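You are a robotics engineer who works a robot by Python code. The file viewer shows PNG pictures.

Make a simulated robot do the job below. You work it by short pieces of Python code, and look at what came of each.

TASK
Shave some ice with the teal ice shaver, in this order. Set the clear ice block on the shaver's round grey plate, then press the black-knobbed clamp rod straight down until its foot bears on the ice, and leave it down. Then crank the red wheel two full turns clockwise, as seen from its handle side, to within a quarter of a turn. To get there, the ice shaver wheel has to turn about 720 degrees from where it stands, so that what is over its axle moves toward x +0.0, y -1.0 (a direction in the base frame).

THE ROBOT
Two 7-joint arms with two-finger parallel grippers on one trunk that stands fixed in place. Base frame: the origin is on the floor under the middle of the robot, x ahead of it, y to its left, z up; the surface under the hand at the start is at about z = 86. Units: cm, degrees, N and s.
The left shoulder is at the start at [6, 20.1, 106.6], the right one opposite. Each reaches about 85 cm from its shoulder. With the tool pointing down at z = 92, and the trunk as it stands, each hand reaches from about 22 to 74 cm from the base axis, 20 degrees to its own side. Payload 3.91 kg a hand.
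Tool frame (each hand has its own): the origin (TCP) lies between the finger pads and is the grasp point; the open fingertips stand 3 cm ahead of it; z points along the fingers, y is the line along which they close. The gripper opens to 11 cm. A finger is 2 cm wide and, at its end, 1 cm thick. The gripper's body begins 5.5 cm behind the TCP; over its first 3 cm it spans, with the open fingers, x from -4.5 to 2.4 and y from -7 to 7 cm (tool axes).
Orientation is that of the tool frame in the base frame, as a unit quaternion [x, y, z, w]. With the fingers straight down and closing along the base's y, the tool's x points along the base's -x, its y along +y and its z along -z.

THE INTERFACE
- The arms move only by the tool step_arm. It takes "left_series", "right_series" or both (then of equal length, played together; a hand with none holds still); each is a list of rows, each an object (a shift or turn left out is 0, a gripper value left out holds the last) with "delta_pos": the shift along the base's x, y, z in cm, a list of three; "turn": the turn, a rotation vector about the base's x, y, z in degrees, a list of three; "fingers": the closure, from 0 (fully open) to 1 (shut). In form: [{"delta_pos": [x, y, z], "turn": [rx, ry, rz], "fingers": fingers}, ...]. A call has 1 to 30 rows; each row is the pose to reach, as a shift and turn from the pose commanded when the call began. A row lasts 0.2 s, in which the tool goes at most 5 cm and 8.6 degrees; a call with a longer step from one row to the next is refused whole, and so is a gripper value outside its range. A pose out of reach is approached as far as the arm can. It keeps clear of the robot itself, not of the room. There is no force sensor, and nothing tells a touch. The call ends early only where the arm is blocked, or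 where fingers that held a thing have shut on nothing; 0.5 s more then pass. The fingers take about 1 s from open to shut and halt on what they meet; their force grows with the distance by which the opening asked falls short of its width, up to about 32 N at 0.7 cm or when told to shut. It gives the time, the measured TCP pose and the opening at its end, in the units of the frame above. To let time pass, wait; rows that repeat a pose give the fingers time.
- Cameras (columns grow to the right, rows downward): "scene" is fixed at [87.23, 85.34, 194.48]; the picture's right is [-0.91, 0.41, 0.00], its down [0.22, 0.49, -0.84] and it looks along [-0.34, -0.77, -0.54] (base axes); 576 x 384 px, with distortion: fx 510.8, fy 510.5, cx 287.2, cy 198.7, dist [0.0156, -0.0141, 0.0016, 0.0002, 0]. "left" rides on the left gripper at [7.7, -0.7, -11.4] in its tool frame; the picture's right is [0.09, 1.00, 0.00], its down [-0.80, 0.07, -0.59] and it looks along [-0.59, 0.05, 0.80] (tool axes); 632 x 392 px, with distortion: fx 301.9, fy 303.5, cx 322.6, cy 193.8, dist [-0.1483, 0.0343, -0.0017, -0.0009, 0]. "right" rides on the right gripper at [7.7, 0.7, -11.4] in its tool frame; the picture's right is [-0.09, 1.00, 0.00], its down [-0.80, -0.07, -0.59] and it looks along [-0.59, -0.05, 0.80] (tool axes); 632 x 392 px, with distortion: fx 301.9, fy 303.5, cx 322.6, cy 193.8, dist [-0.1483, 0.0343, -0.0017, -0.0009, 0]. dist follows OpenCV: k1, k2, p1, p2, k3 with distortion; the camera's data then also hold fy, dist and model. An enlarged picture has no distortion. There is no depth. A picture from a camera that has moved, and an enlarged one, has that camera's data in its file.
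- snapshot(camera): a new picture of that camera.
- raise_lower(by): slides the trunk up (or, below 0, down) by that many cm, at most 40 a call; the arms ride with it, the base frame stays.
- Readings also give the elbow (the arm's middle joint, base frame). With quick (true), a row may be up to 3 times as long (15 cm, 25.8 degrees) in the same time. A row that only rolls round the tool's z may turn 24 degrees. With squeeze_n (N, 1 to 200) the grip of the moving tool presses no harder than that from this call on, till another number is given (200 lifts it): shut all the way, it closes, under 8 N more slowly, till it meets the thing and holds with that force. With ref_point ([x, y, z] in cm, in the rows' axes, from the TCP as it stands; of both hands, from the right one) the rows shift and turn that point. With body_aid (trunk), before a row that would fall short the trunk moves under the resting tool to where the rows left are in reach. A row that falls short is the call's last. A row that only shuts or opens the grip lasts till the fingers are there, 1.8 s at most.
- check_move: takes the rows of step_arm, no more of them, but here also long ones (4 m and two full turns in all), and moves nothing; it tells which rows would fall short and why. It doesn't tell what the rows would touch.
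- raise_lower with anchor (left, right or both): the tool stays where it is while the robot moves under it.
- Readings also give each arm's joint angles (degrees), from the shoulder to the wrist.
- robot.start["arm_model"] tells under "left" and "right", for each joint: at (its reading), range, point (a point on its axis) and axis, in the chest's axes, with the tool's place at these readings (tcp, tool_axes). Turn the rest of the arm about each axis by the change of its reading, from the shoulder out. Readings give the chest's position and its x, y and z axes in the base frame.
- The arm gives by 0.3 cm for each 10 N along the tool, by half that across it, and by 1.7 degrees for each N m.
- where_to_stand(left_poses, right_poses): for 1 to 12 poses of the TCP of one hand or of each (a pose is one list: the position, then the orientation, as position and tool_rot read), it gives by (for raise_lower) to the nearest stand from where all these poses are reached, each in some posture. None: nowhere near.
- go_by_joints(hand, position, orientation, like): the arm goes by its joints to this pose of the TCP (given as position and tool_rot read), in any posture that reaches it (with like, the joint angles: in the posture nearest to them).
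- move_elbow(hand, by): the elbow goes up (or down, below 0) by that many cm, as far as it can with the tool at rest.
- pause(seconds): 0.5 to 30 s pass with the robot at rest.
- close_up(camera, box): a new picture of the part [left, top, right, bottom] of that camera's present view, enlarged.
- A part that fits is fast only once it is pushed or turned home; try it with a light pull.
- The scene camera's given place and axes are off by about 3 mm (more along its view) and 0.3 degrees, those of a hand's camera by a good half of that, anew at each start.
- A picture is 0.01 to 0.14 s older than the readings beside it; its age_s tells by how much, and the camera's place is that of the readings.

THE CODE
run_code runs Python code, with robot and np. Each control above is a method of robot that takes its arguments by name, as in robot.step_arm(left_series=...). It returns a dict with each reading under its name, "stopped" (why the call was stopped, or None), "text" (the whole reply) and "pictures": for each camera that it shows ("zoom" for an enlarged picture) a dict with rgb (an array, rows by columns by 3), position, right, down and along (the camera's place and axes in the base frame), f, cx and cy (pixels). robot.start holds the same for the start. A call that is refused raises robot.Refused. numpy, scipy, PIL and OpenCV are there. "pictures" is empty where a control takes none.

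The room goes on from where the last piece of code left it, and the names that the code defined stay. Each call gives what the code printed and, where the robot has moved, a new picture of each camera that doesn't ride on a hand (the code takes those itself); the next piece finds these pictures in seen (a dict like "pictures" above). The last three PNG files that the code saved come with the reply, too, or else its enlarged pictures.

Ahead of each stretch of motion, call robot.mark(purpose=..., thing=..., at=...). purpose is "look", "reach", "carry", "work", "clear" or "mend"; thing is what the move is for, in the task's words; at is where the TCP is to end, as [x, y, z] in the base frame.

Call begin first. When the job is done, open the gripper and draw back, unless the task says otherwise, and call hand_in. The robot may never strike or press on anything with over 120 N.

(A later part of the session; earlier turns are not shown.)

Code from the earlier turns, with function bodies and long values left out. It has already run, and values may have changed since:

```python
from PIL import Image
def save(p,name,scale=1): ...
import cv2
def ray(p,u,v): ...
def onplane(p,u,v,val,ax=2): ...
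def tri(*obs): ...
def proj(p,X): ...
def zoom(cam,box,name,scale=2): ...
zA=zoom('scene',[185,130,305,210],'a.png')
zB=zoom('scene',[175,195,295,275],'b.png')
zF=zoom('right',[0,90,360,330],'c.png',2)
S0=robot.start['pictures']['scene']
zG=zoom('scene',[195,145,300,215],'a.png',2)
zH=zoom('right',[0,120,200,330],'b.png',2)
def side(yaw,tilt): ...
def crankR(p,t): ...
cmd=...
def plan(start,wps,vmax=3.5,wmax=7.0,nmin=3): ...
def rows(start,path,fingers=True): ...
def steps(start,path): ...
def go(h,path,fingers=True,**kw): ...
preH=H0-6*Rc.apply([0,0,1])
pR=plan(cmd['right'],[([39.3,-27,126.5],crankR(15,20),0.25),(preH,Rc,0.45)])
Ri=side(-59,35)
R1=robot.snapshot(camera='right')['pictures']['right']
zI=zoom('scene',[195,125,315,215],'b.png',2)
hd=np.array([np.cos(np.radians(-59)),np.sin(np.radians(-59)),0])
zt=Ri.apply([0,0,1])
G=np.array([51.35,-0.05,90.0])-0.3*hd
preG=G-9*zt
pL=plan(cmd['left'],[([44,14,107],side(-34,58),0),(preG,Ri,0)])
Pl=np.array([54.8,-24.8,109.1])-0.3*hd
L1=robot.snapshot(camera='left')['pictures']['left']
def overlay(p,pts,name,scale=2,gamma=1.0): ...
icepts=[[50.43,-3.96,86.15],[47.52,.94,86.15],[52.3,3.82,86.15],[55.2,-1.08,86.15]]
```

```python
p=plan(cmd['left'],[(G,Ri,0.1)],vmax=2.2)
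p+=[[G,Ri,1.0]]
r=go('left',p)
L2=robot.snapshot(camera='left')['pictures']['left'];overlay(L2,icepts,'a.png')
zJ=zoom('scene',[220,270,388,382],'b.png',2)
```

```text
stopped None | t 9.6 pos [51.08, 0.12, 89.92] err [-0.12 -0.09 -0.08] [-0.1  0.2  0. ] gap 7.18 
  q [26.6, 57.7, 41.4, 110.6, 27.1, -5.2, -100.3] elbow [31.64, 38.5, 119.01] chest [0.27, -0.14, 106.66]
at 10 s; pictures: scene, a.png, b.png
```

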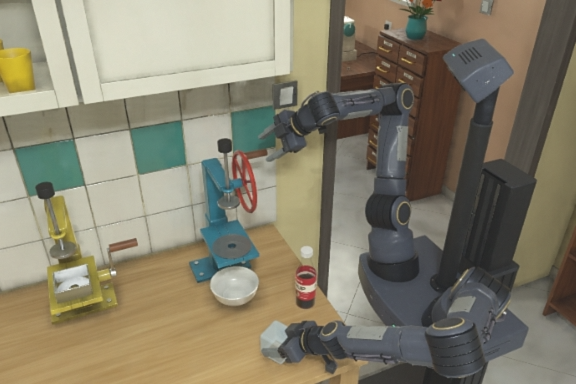

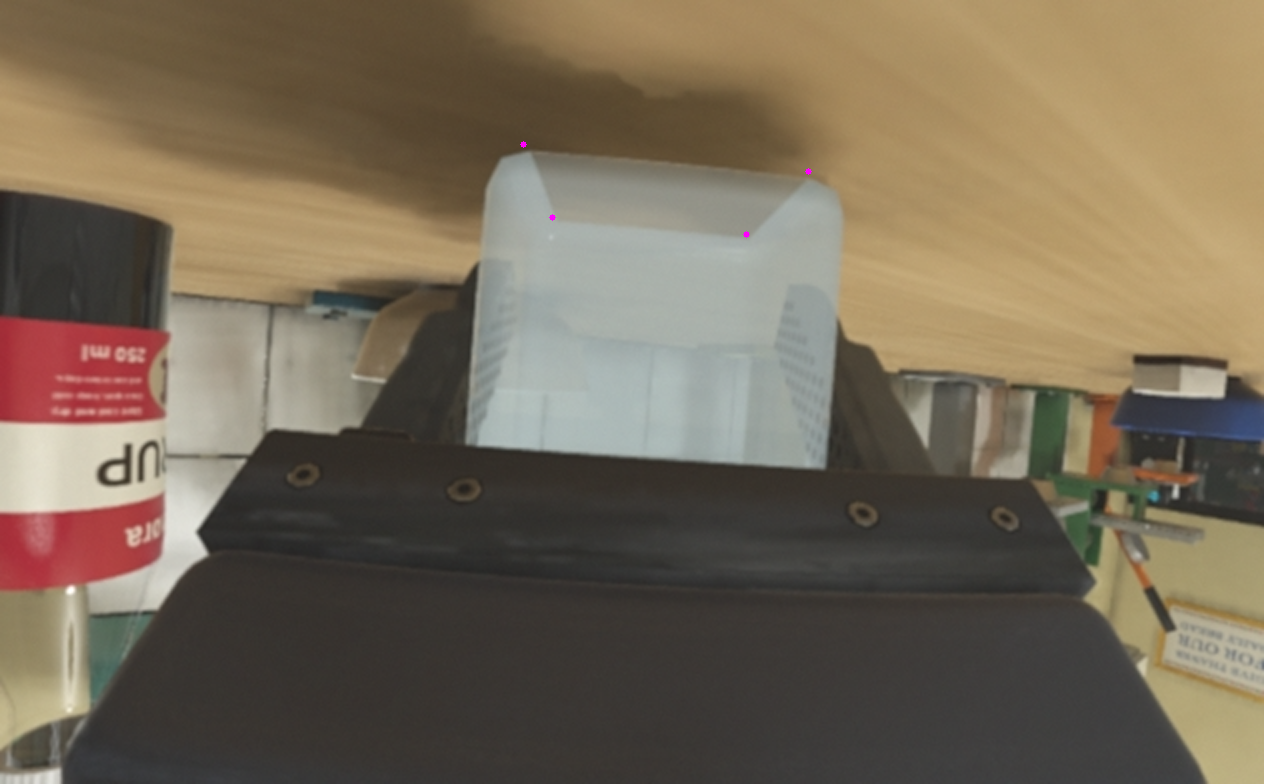

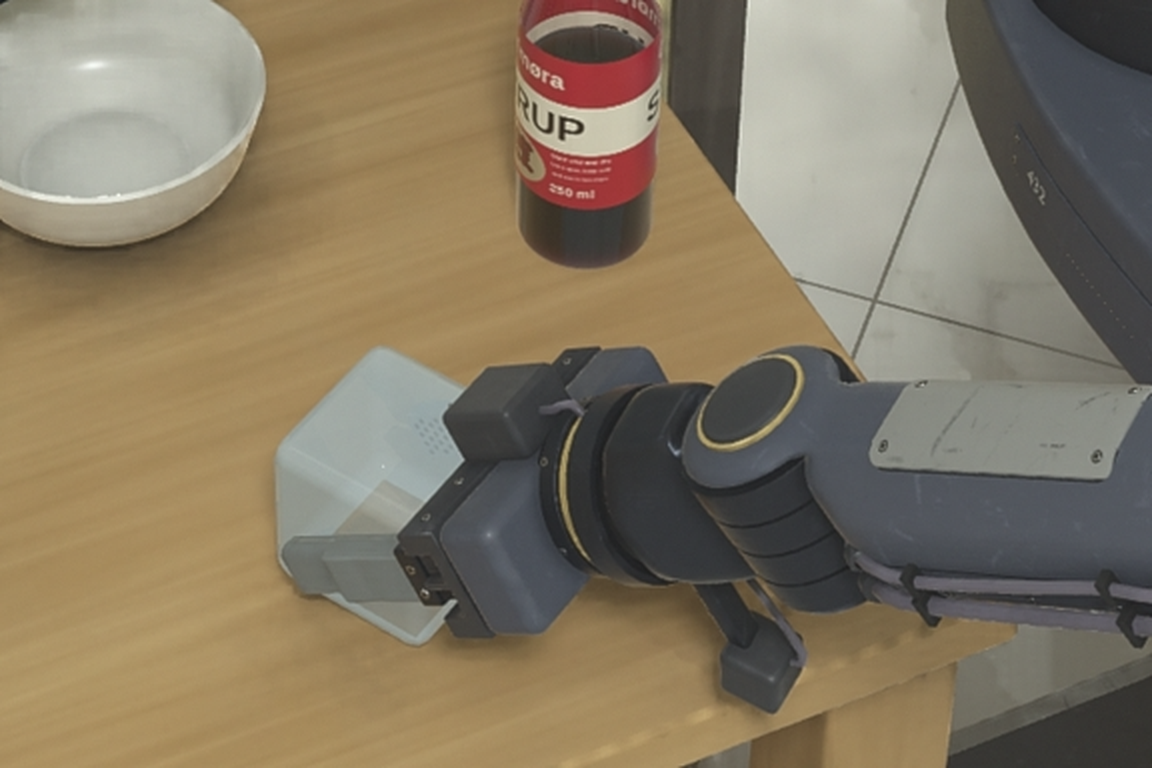

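```python
Pl=np.array([54.8,-24.8,109.0])-0.3*hd
robot.mark(purpose='carry',thing='clear ice block',at=[float(x) for x in Pl])
p=plan(cmd['left'],[(G+[0,-0.3,5],None,1),([52,-4,105],None,1),([53,-10,110.6],None,1),([53.9,-17,110.6],None,1)],vmax=2.8)
print(steps(cmd['left'],p))
r=go('left',p)
L3=robot.snapshot(camera='left')['pictures']['left'];overlay(L3,[[54.8,-24.8,105.2]],'a.png')
zJ=zoom('scene',[175,180,325,280],'b.png',2)
R2=robot.snapshot(camera='right')['pictures']['right'];overlay(R2,[[54.8,-24.8,105.2]],'c.png',gamma=0.7)
```

```text
(14, np.float64(2.92), np.float64(0.0))
stopped None | t 13.6 pos [53.83, -16.78, 110.68] err [-0.07  0.22  0.08] [-0.2 -0.2 -0. ] gap 7.18 
  q [-34.0, 40.5, 0.2, 85.8, 29.1, 17.6, -55.1] elbow [23.83, 17.19, 134.97] chest [0.17, -0.15, 106.55]
at 14 s; pictures: scene, a.png, b.png, c.png
```

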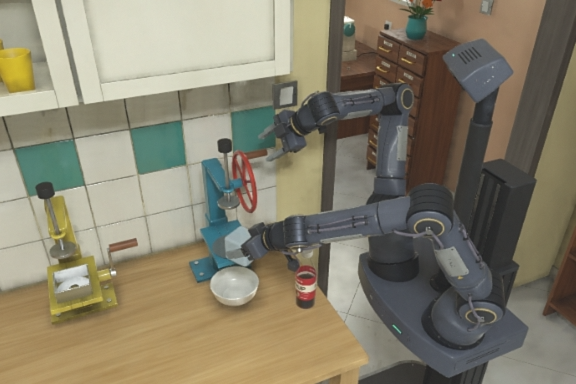

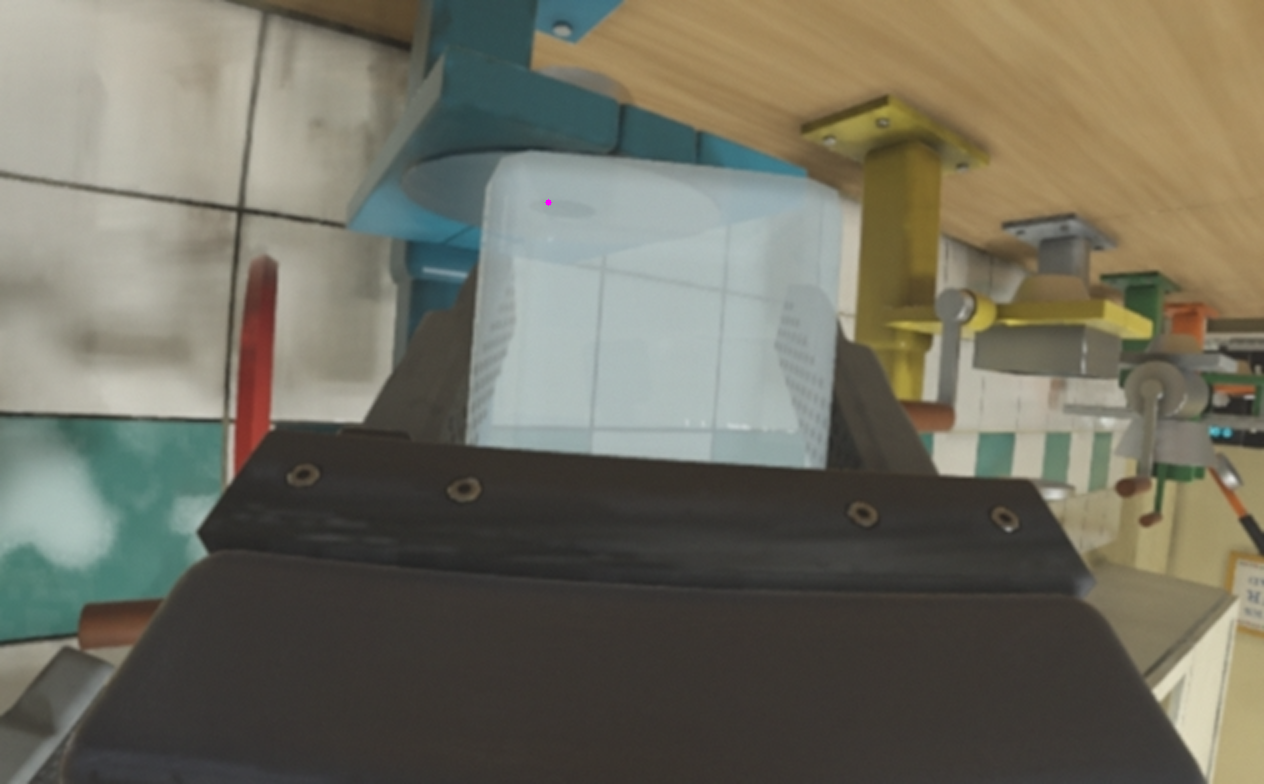

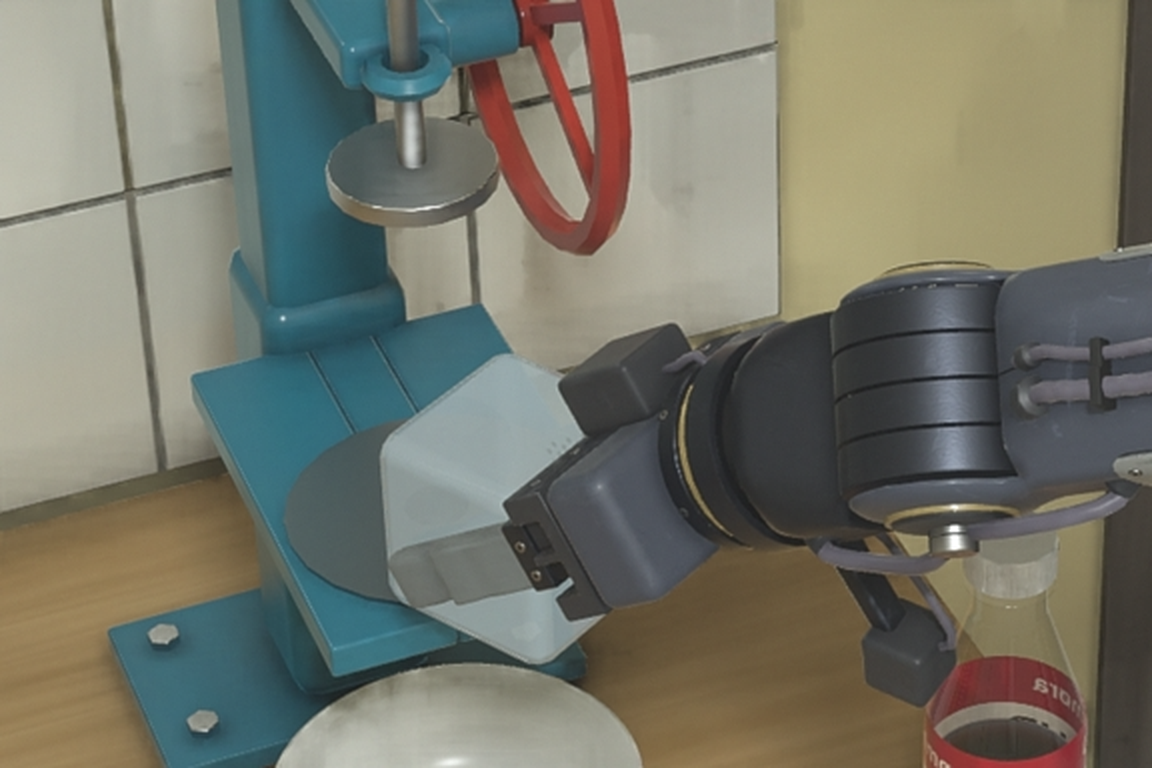

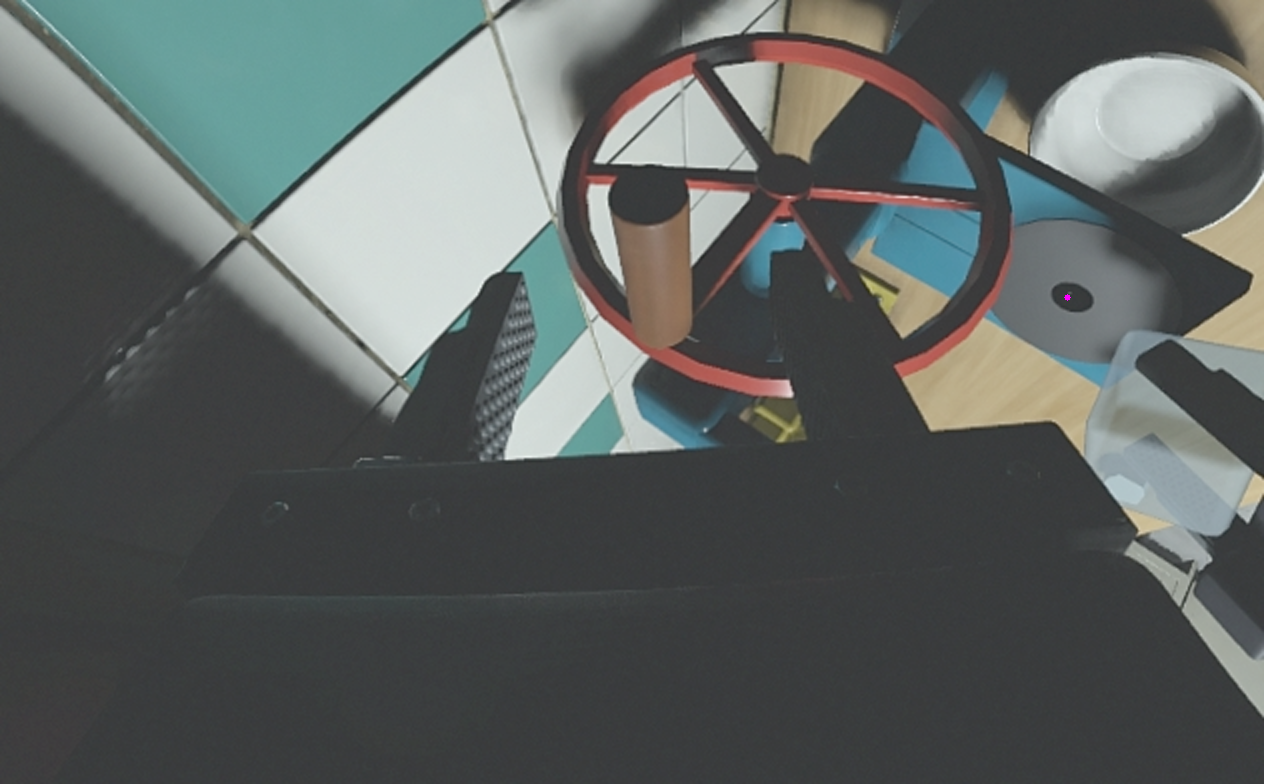

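```python
X,e=tri((zB,545/2,487/2),(zF,995/2,339/2),(R1,1071/2,296/2),(L3,562/2,208/2));print(X,e)
Pl=np.array([55.0,-24.7,108.9])-0.3*hd
p=plan(cmd['left'],[(Pl+[-0.15,1.2,1.0],None,1),(Pl+[0,0,0.5],None,1),(Pl,None,1)],vmax=1.4)
r=go('left',p)
L4=robot.snapshot(camera='left')['pictures']['left'];overlay(L4,[X],'a.png')
zJ=zoom('scene',[175,180,325,280],'b.png',2)
R2=robot.snapshot(camera='right')['pictures']['right'];overlay(R2,[X],'c.png',gamma=0.7)
```

```text
[ 54.93 -24.74 105.23] [0.19, 0.2, 0.21, 0.37]
stopped None | t 15.6 pos [54.74, -24.29, 109.15] err [-0.11  0.15  0.25] [-0.2  0.  -0.1] gap 7.18 
  q [-42.1, 51.1, -4.5, 74.1, 27.7, 17.8, -47.1] elbow [25.49, 10.86, 132.56] chest [0.14, -0.18, 106.57]
at 16 s; pictures: scene, a.png, b.png, c.png
```

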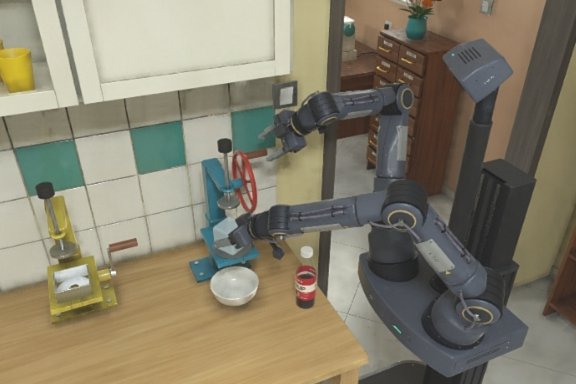

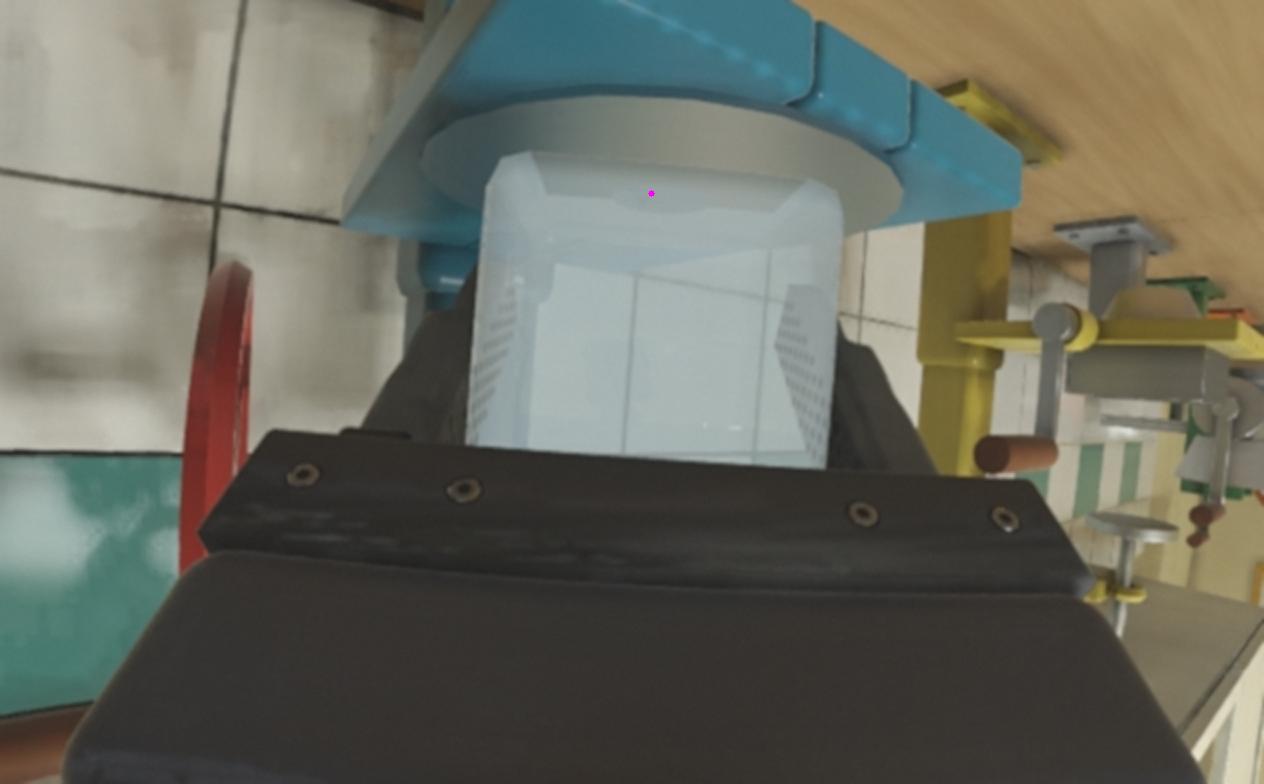

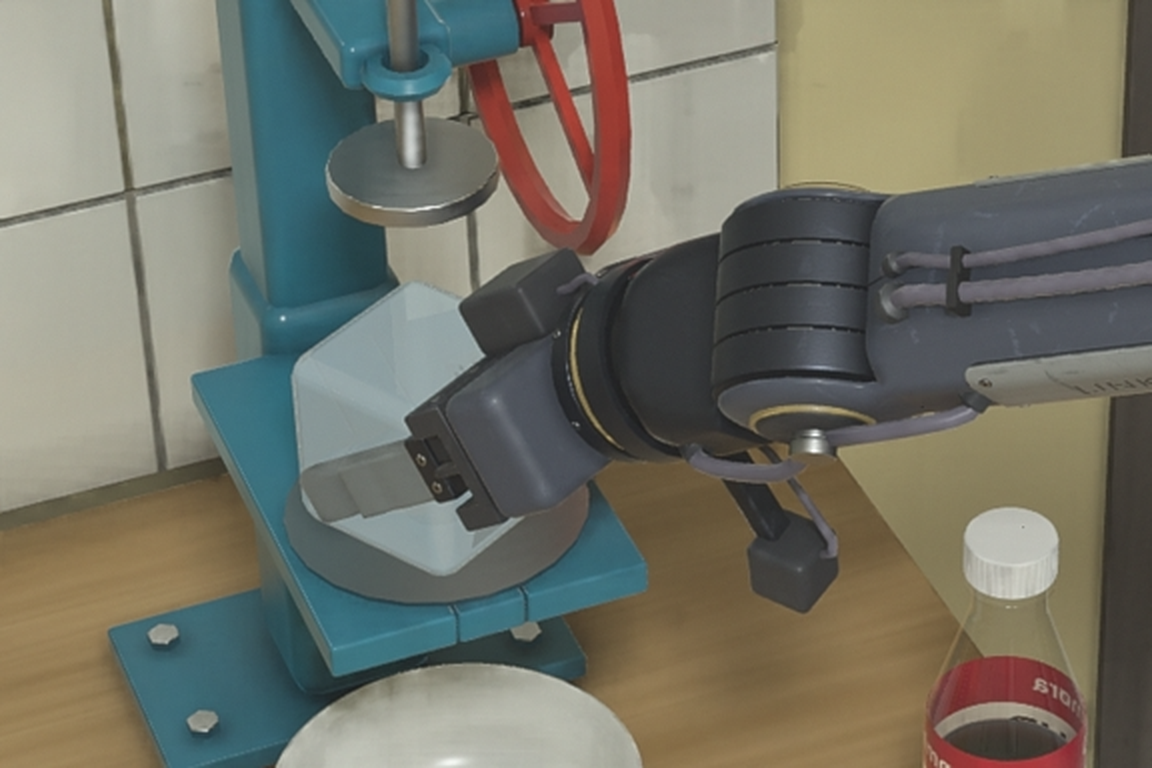

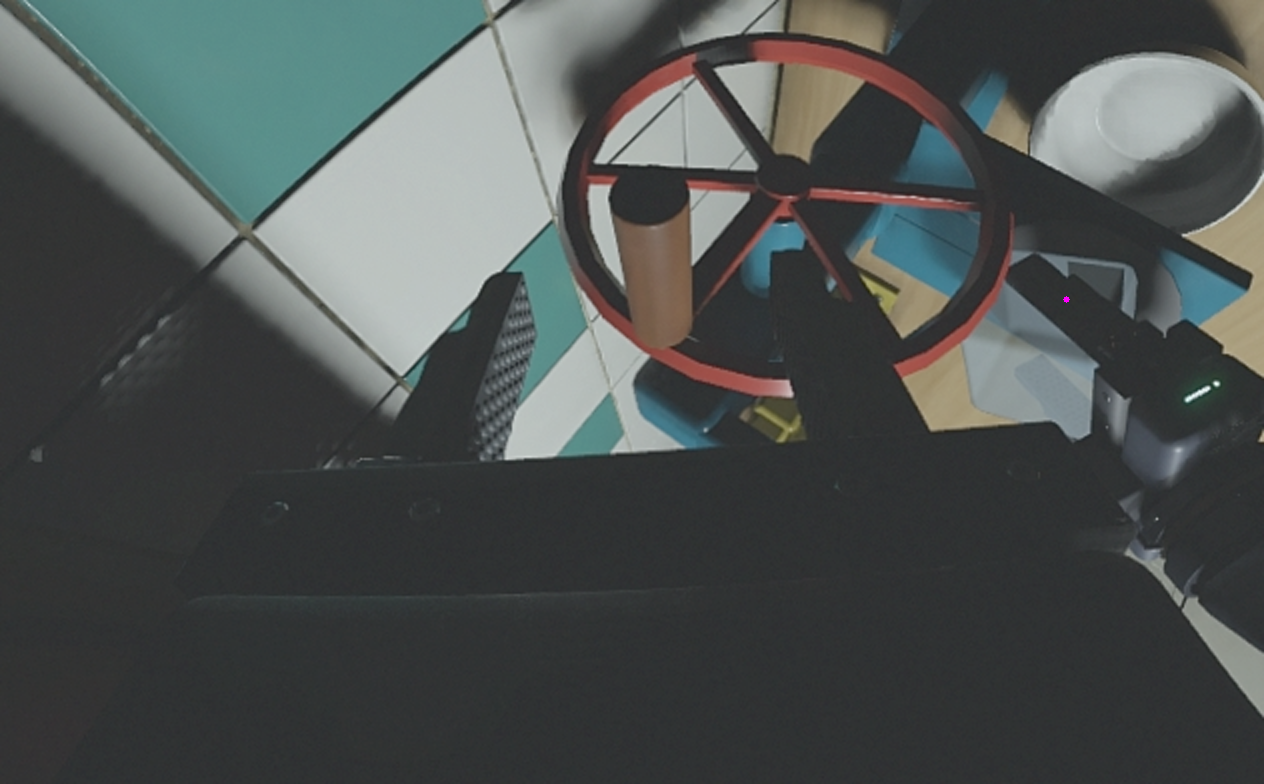

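```python
def yz(p,u,v):
    o,d=ray(p,u,v);return o[1:],d[1:]
(o1,d1),(o2,d2)=yz(S0,186,88),yz(L4,1188/2,740/2)
t=np.linalg.solve(np.c_[d1,-d2],o2-o1);cab=o1+t[0]*d1;print('cabinet front bottom edge y,z',cab.round(1))
Rp=side(-59,12)
K=np.array([54.95,-24.7,138.0])
above=K-2.0*hd+[0,0,3.6]
back=Pl-8.5*hd+[0,0,1.5]
p1=[[Pl,Ri,0.0]]
p2=plan(p1[0],[(Pl-4*hd+[0,0,0.6],None,0),(back,None,0),(Pl-10*hd+[0,0,9],side(-59,30),0.2),(Pl-9*hd+[0,0,27],side(-59,15),0.9),(above-4*hd,Rp,1),(above,Rp,1)],vmax=3.0)
print(steps(cmd['left'],p1+p2))
txt=robot.check_move(left_series=rows(cmd['left'],p1+p2))['text'];print(txt)
if 'every row' in txt and cab[1]>148:
    robot.mark(purpose='clear',thing='clear ice block',at=[float(x) for x in Pl])
    r=go('left',p1)
    robot.mark(purpose='reach',thing='black-knobbed clamp rod',at=[float(x) for x in above])
    r=go('left',p2)
    L5=robot.snapshot(camera='left')['pictures']['left'];overlay(L5,[K,K-[0,0,2.3]],'a.png')
    zJ=zoom('scene',[150,110,390,270],'b.png',2)
    R2=robot.snapshot(camera='right')['pictures']['right'];overlay(R2,[X],'c.png',gamma=0.7)
```

```text
cabinet front bottom edge y,z [-25.8 152.7]
(19, np.float64(3.24), np.float64(2.33))
every row is in reach
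stopped None | t 16.3 pos [54.67, -24.3, 108.81] err [-0.18  0.14 -0.09] [-0.3  0.1 -0. ] gap 10.99 
  q [-41.9, 51.4, -4.3, 74.3, 27.7, 17.5, -47.3] elbow [25.68, 10.53, 132.42] chest [0.16, -0.18, 106.55]
stopped None | t 20.4 pos [53.86, -22.83, 141.57] err [-0.06  0.16 -0.03] [ 0.2  0.1 -0.1] gap 0.01 
  q [-47.7, 40.5, -6.1, 44.9, 21.5, 35.6, -31.8] elbow [20.98, 13.46, 136.33] chest [0.19, -0.12, 106.48]
at 20 s; pictures: scene, a.png, b.png, c.png
```

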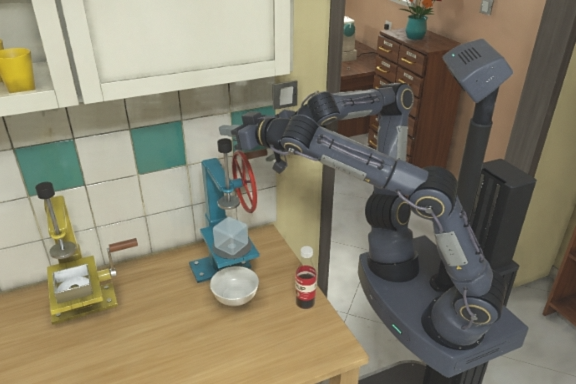

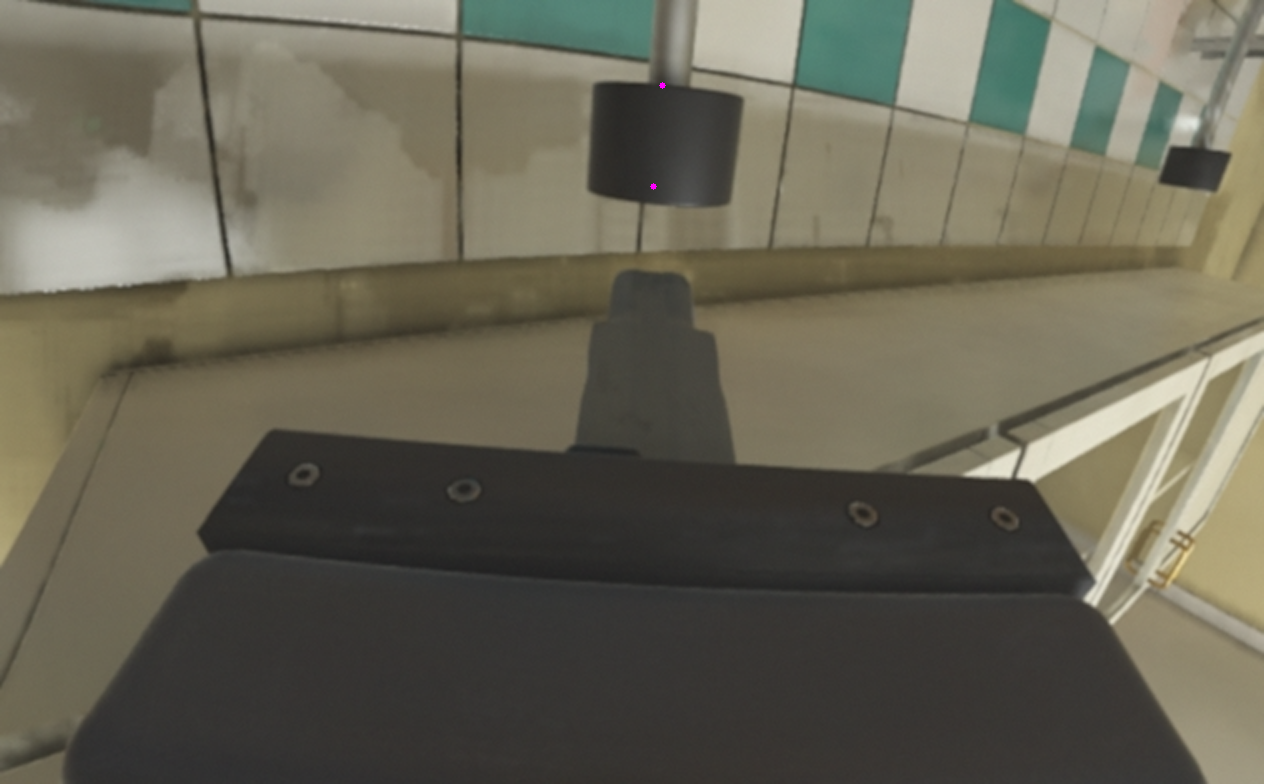

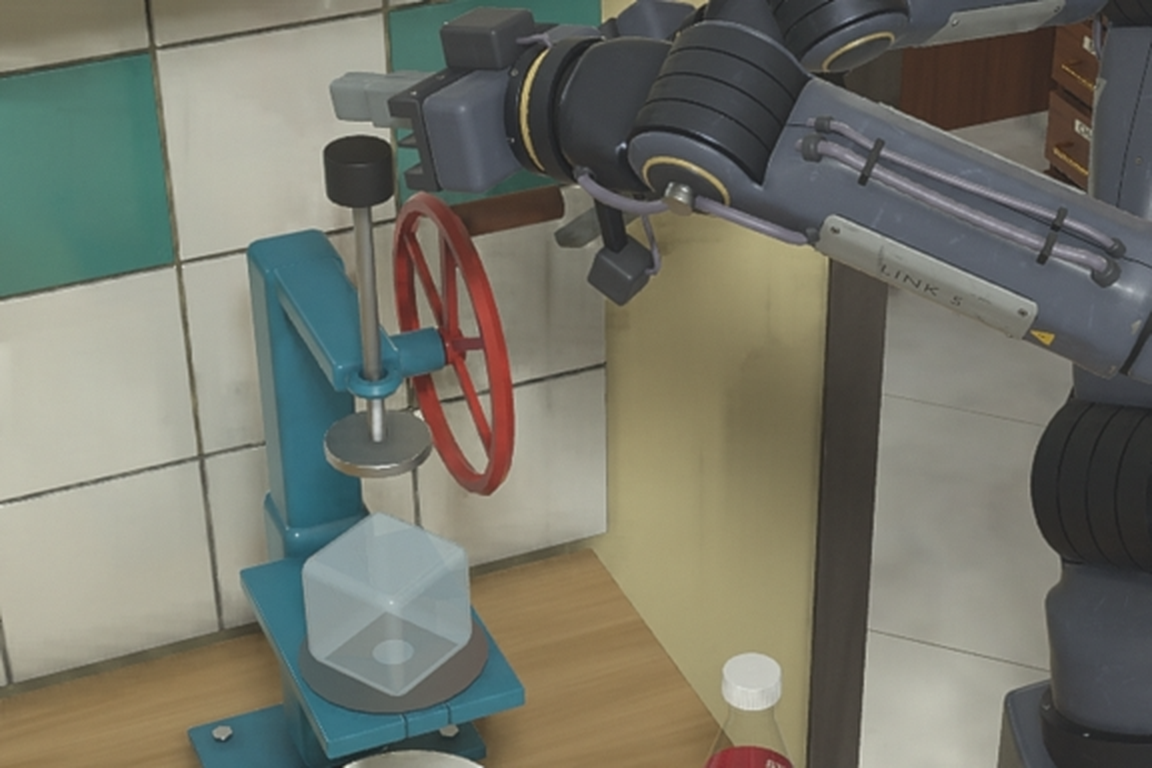

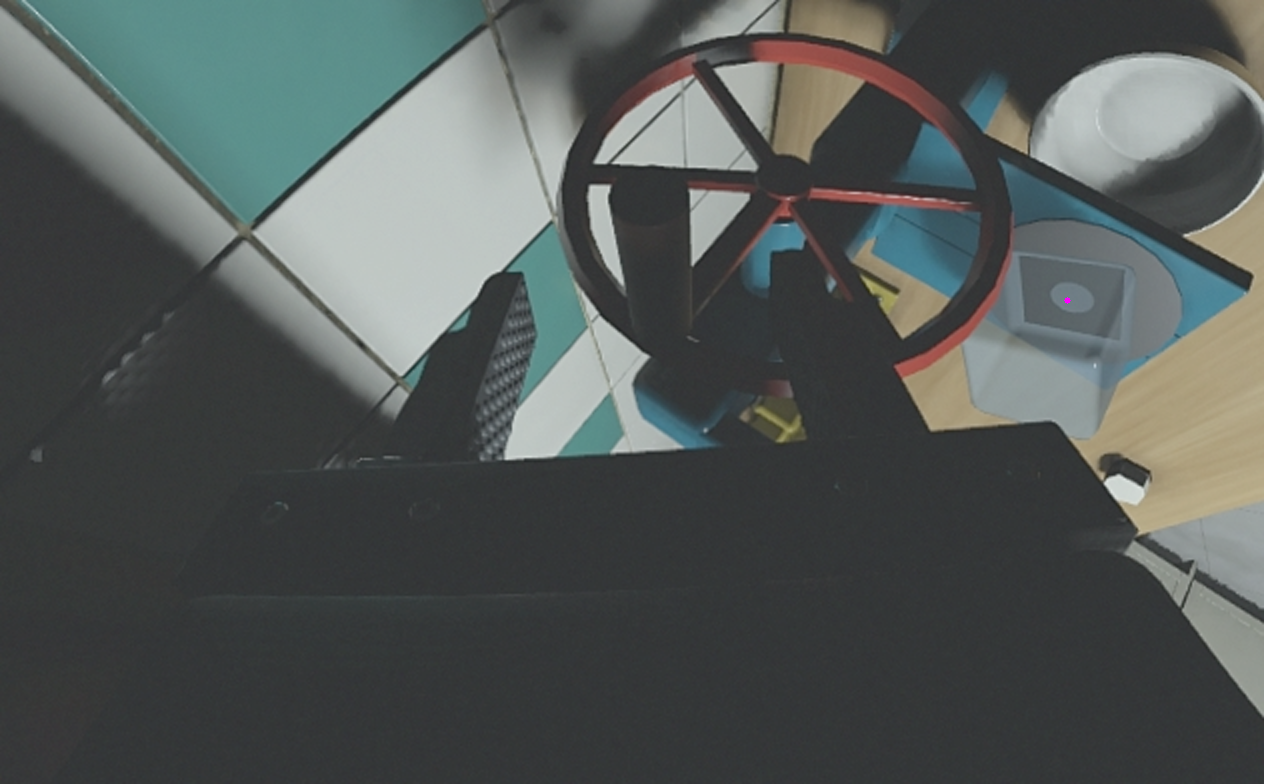

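```python
print('knob top',tri((zA,379/2,111/2),(L5,659/2,195/2)))
print('ice top centre',onplane(zJ,385/2,560/2,-24.8,1).round(2))
end=np.array([above[0],above[1],132.2])
robot.mark(purpose='work',thing='black-knobbed clamp rod',at=[float(x) for x in end])
p=plan(cmd['left'],[(end,None,1)],vmax=0.9)
r=go('left',p)
L6=robot.snapshot(camera='left')['pictures']['left'];overlay(L6,[],'a.png')
zK=zoom('scene',[150,140,345,270],'b.png',2)
zL=zoom('scene',[183,200,279,264],'c.png',2)
```

```text
knob top (array([ 54.93, -24.4 , 138.17]), [0.0, 0.0])
ice top centre [ 54.97 -24.8  112.06]
stopped None | t 23.1 pos [53.79, -22.86, 132.68] err [-0.13  0.13  0.48] [-0.3 -0.2  0. ] gap 0.01 
  q [-40.3, 37.3, 4.2, 66.6, 30.0, 17.8, -48.1] elbow [21.54, 16.98, 136.56] chest [0.1, -0.1, 106.64]
at 23 s; pictures: scene, a.png, b.png, c.png
```

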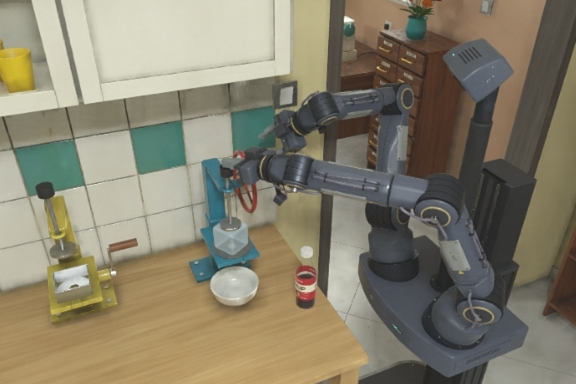

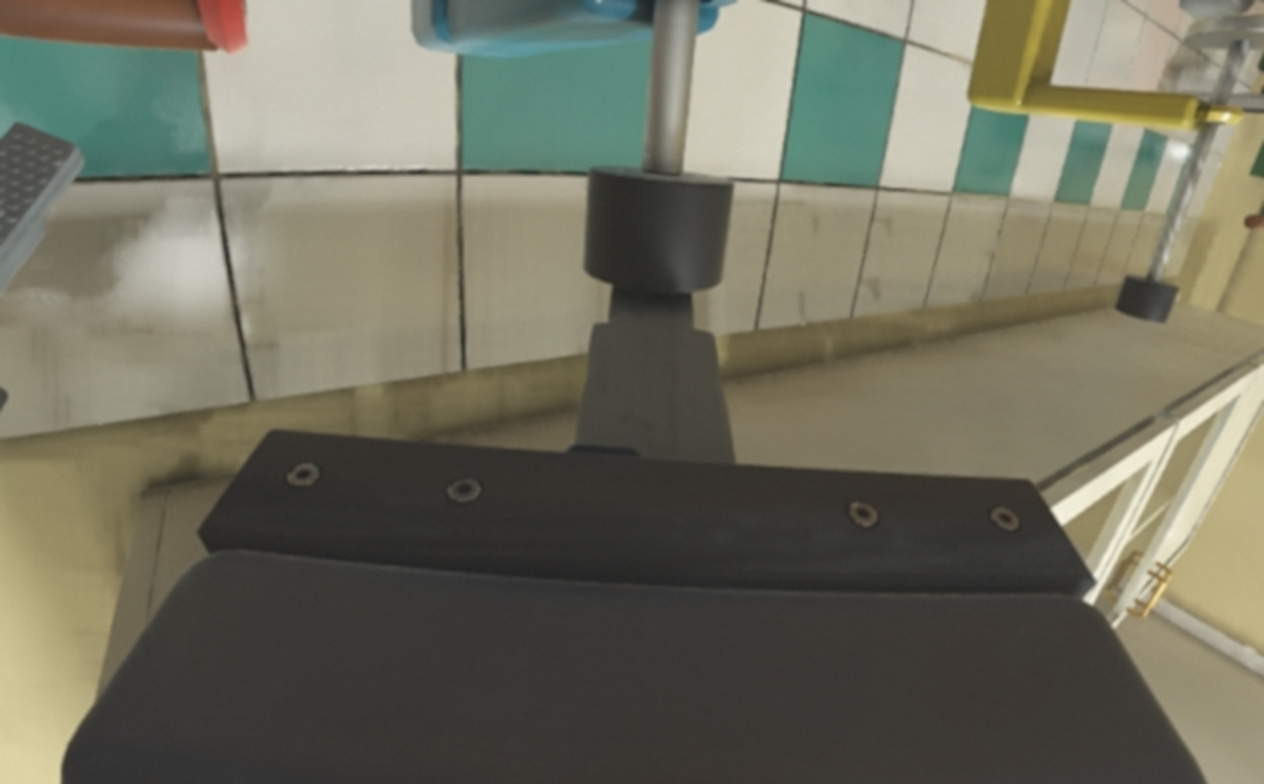

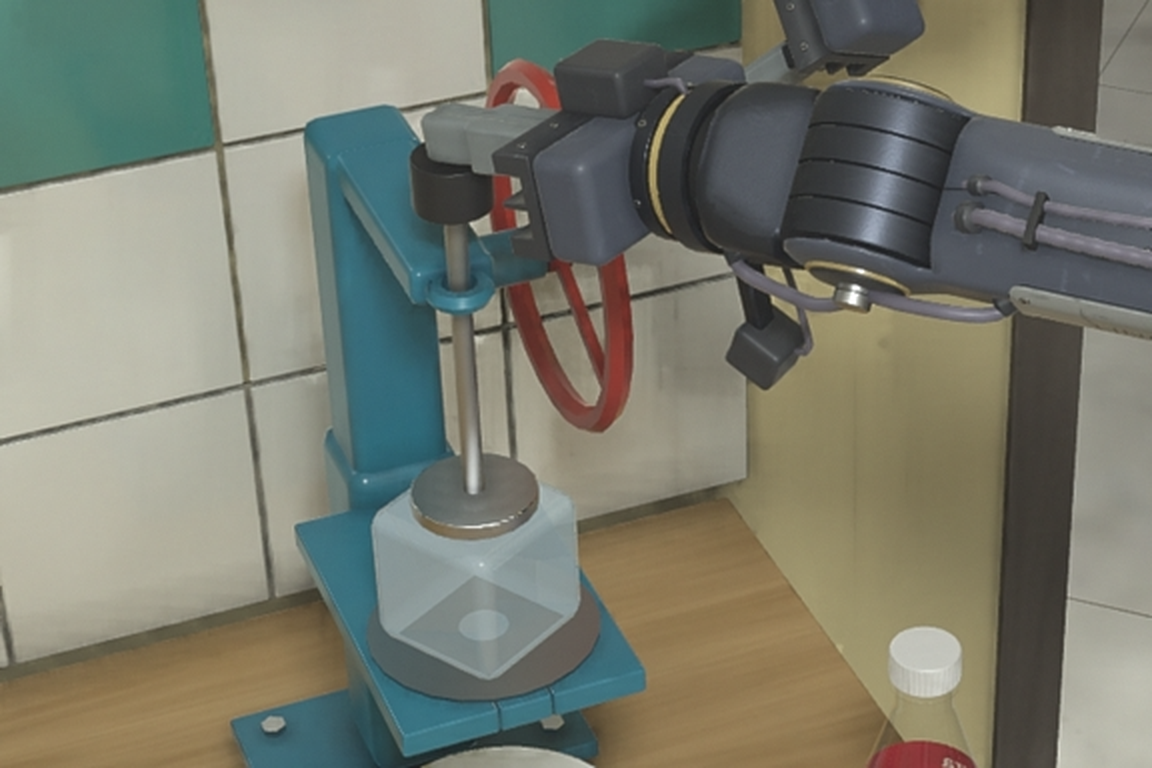

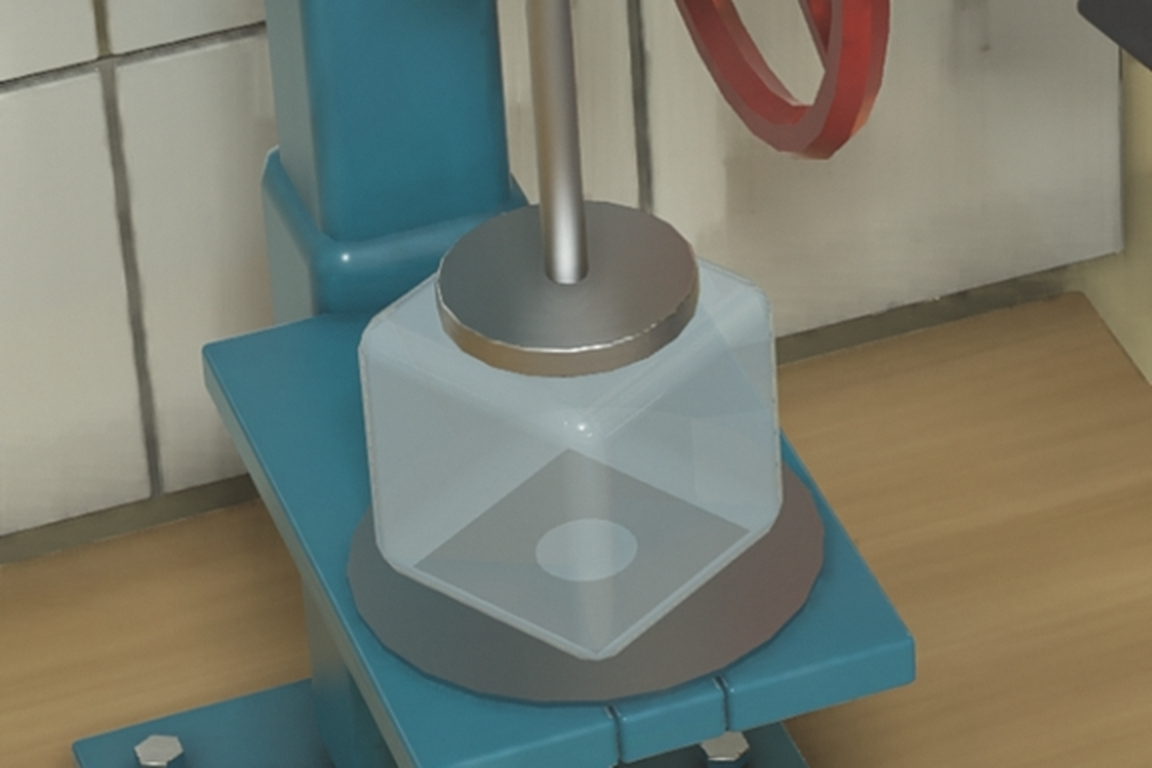

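```python
ft=onplane(zL,567/2,275/2,-24.8,1);print('foot top',ft.round(2),'plate',onplane(zL,586/2,549/2,-24.8,1).round(2))
e=onplane(zL,570/2,350/2,ft[2]);print('foot edge',e.round(2),'bottom',onplane(zL,571/2,377/2,e[1],1).round(2))
zp=onplane(zL,586/2,549/2,-24.8,1)[2]
B=np.array([onplane(zL,u/2,v/2,zp) for u,v in [(414,566),(570,449),(750,529),(598,652)]]);print(B.round(2),np.linalg.norm(B-np.roll(B,1,0),axis=1).round(2))
c=B.mean(0)
# rounded cube model: spheres of radius rr at the inner corners
im=cv2.resize(np.asarray(zL['rgb']).astype(np.uint8),None,fx=2,fy=2,interpolation=cv2.INTER_CUBIC)
for b in B:
    for zz in (0.8,6.4):
        P=b+[0,0,zz];u,v=proj(zL,P)[0];rad=0.8*zL['f']/((P-zL['position'])@zL['along'])
        cv2.circle(im,(int(round(2*u)),int(round(2*v))),int(round(2*rad)),(255,0,255),1)
Image.fromarray(im).save('a.png')
zM=robot.close_up(camera='right',box=[450,110,620,230])['pictures']['zoom'];overlay(zM,[],'b.png',gamma=0.6)
```

```text
foot top [ 54.86 -24.8  113.3 ] plate [ 54.89 -24.8  105.41]
foot edge [ 55.73 -22.03 113.3 ] bottom [ 55.76 -22.03 112.55]
[[ 58.77 -25.84 105.41]
 [ 53.98 -28.64 105.41]
 [ 51.11 -23.94 105.41]
 [ 55.89 -21.06 105.41]] [5.58 5.55 5.5  5.57]
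at 23 s; pictures: a.png, b.png
```

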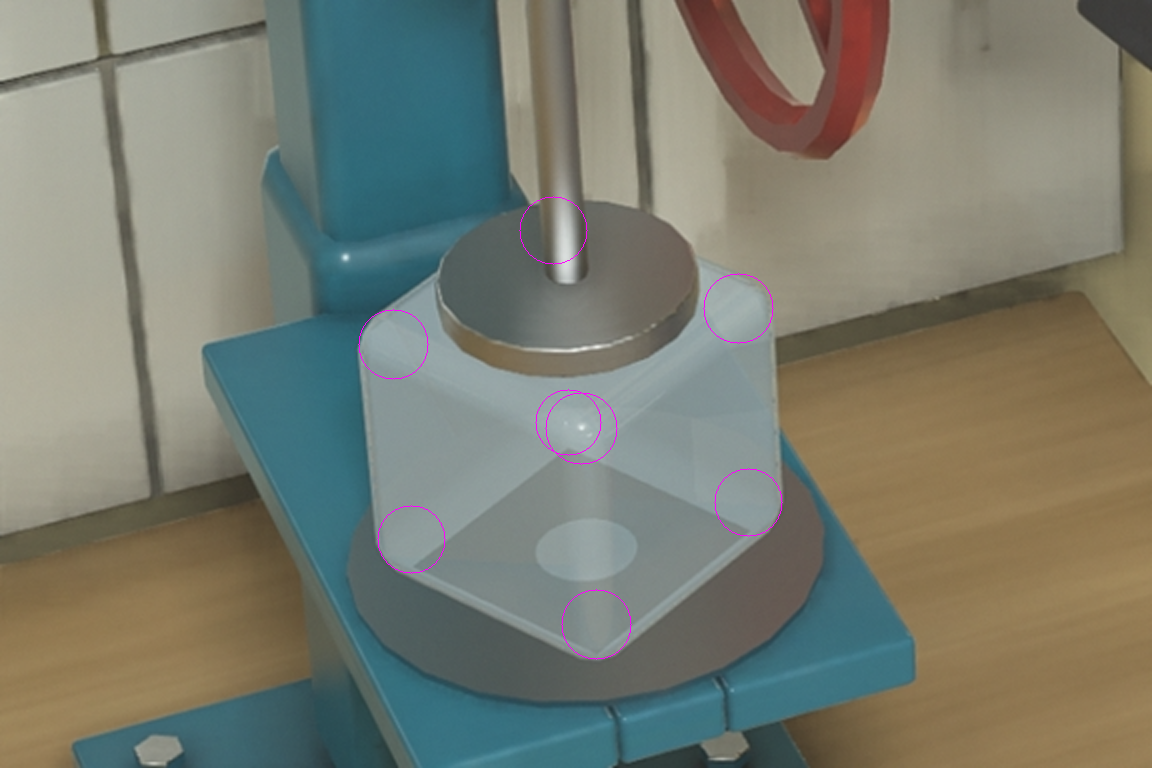

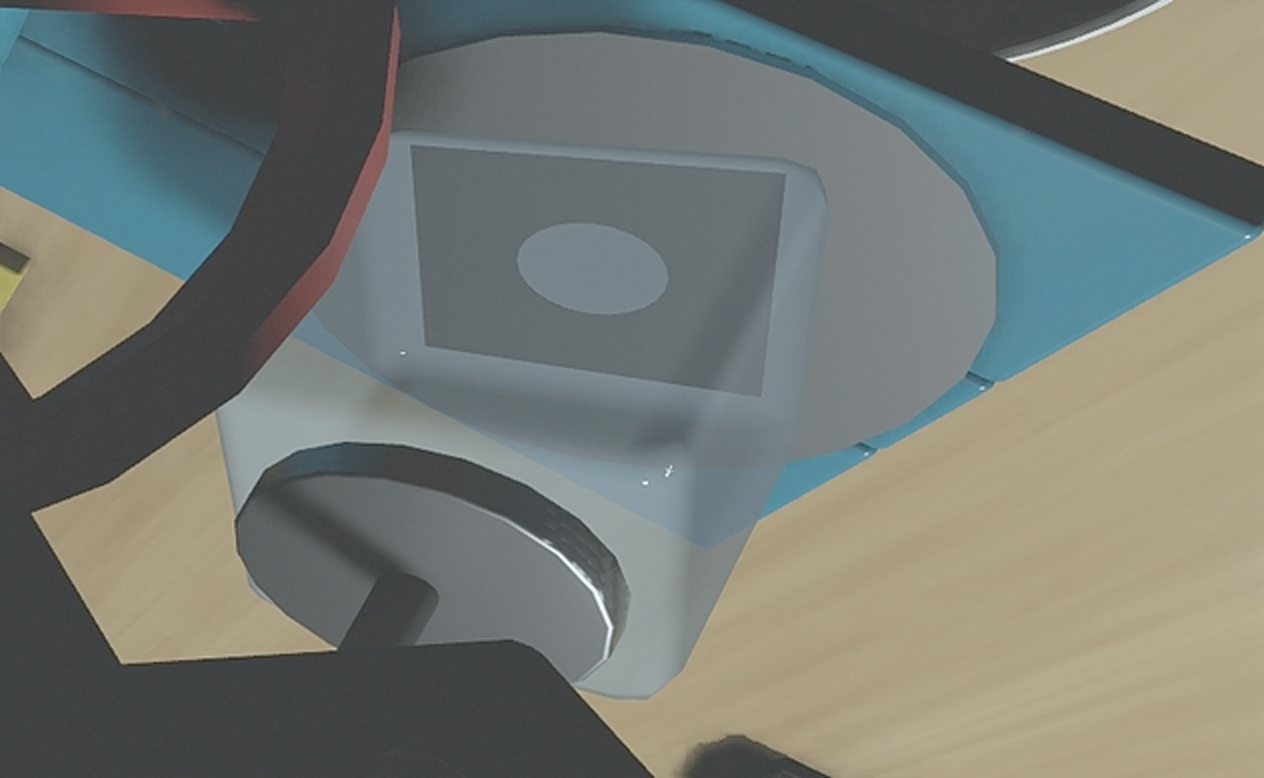

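```python
r=go('left',[[end-[0,0,0.25],Rp,1.0]])
zL2=zoom('scene',[183,200,279,264],'c.png',2)
def shift(a,b,box):
    A=cv2.cvtColor(np.asarray(a['rgb']).astype(np.uint8),cv2.COLOR_RGB2GRAY)[box[1]:box[3],box[0]:box[2]].astype(np.float32)
    Bq=cv2.cvtColor(np.asarray(b['rgb']).astype(np.uint8),cv2.COLOR_RGB2GRAY)[box[1]:box[3],box[0]:box[2]].astype(np.float32)
    W=np.eye(2,3,dtype=np.float32)
    cc,W=cv2.findTransformECC(A,Bq,W,cv2.MOTION_TRANSLATION,(3,100,1e-6),None,3)
    return W[:,2].round(2),round(cc,3)
print('foot shift px',shift(zL,zL2,[215,140,352,195]),'px per cm',(proj(zL,ft-[0,0,1])-proj(zL,ft)).round(1))
```

```text
stopped None | t 23.5 pos [53.78, -22.85, 132.67] err [-0.14  0.14  0.72] [-0.4 -0.4  0.2] gap 0.01 
  q [-40.0, 37.3, 4.7, 66.9, 30.1, 17.2, -48.6] elbow [21.59, 17.14, 136.27] chest [0.08, -0.08, 106.64]
foot shift px (array([-0.01,  0.  ], dtype=float32), 1.0) px per cm [[ 1.3 17.8]]
at 24 s; pictures: scene, c.png
```

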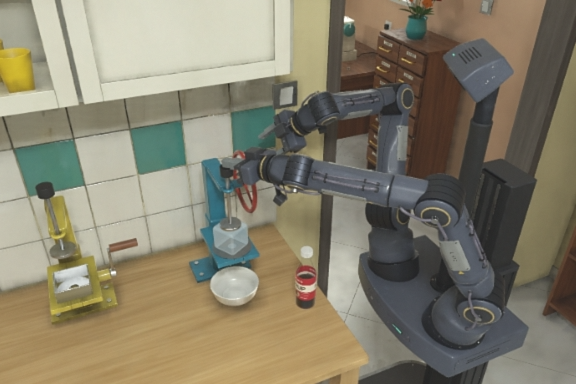

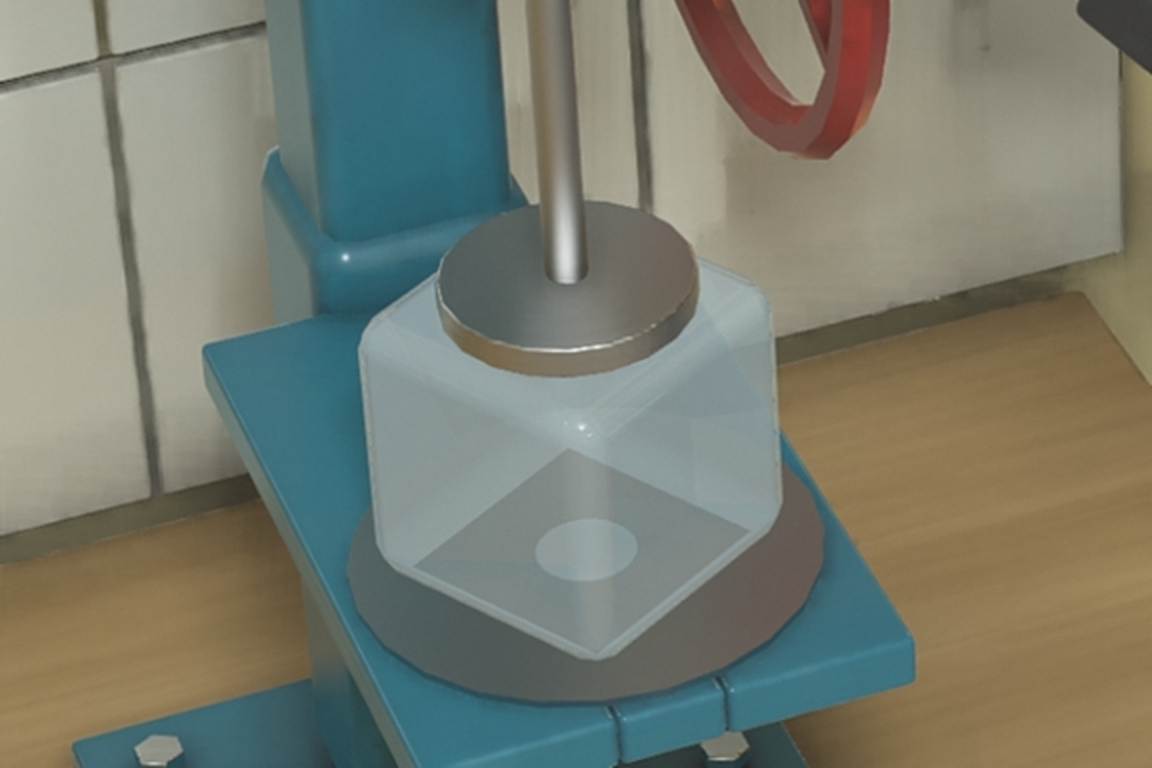

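```python
park=np.array([45,5,127.])
robot.mark(purpose='clear',thing='black-knobbed clamp rod',at=[float(x) for x in park])
p=plan(cmd['left'],[(end+[0,0,2.2],None,1),(end-6*hd+[0,0,3.2],side(-59,16),0.8),(park,side(-59,42),0)],vmax=3.2)
print(steps(cmd['left'],p))
r=go('left',p)
zL3=zoom('scene',[183,200,279,264],'a.png',2)
print('foot shift px',shift(zL,zL3,[215,140,352,195]))
zN=robot.close_up(camera='right',box=[240,5,560,205])['pictures']['zoom']
ang=np.radians(np.arange(0,360,15))
hub=np.array([44.94,-39.41,115.97])
overlay(zN,[hub,[37.93,-39.25,124.59]]+[[45.1,hub[1]+9.55*np.cos(a),hub[2]+9.55*np.sin(a)] for a in ang],'b.png',gamma=0.55)
```

```text
(13, np.float64(3.5), np.float64(3.17))
stopped None | t 27.1 pos [44.76, 5.15, 127.01] err [-0.24  0.15  0.01] [-0.3  0.1 -0.2] gap 11.0 
  q [-34.8, 4.6, -12.3, 89.9, 14.9, 56.2, -45.7] elbow [7.96, 30.21, 138.77] chest [0.01, -0.11, 106.55]
foot shift px (array([-0.02, -0.03], dtype=float32), 0.999)
at 27 s; pictures: scene, a.png, b.png
```

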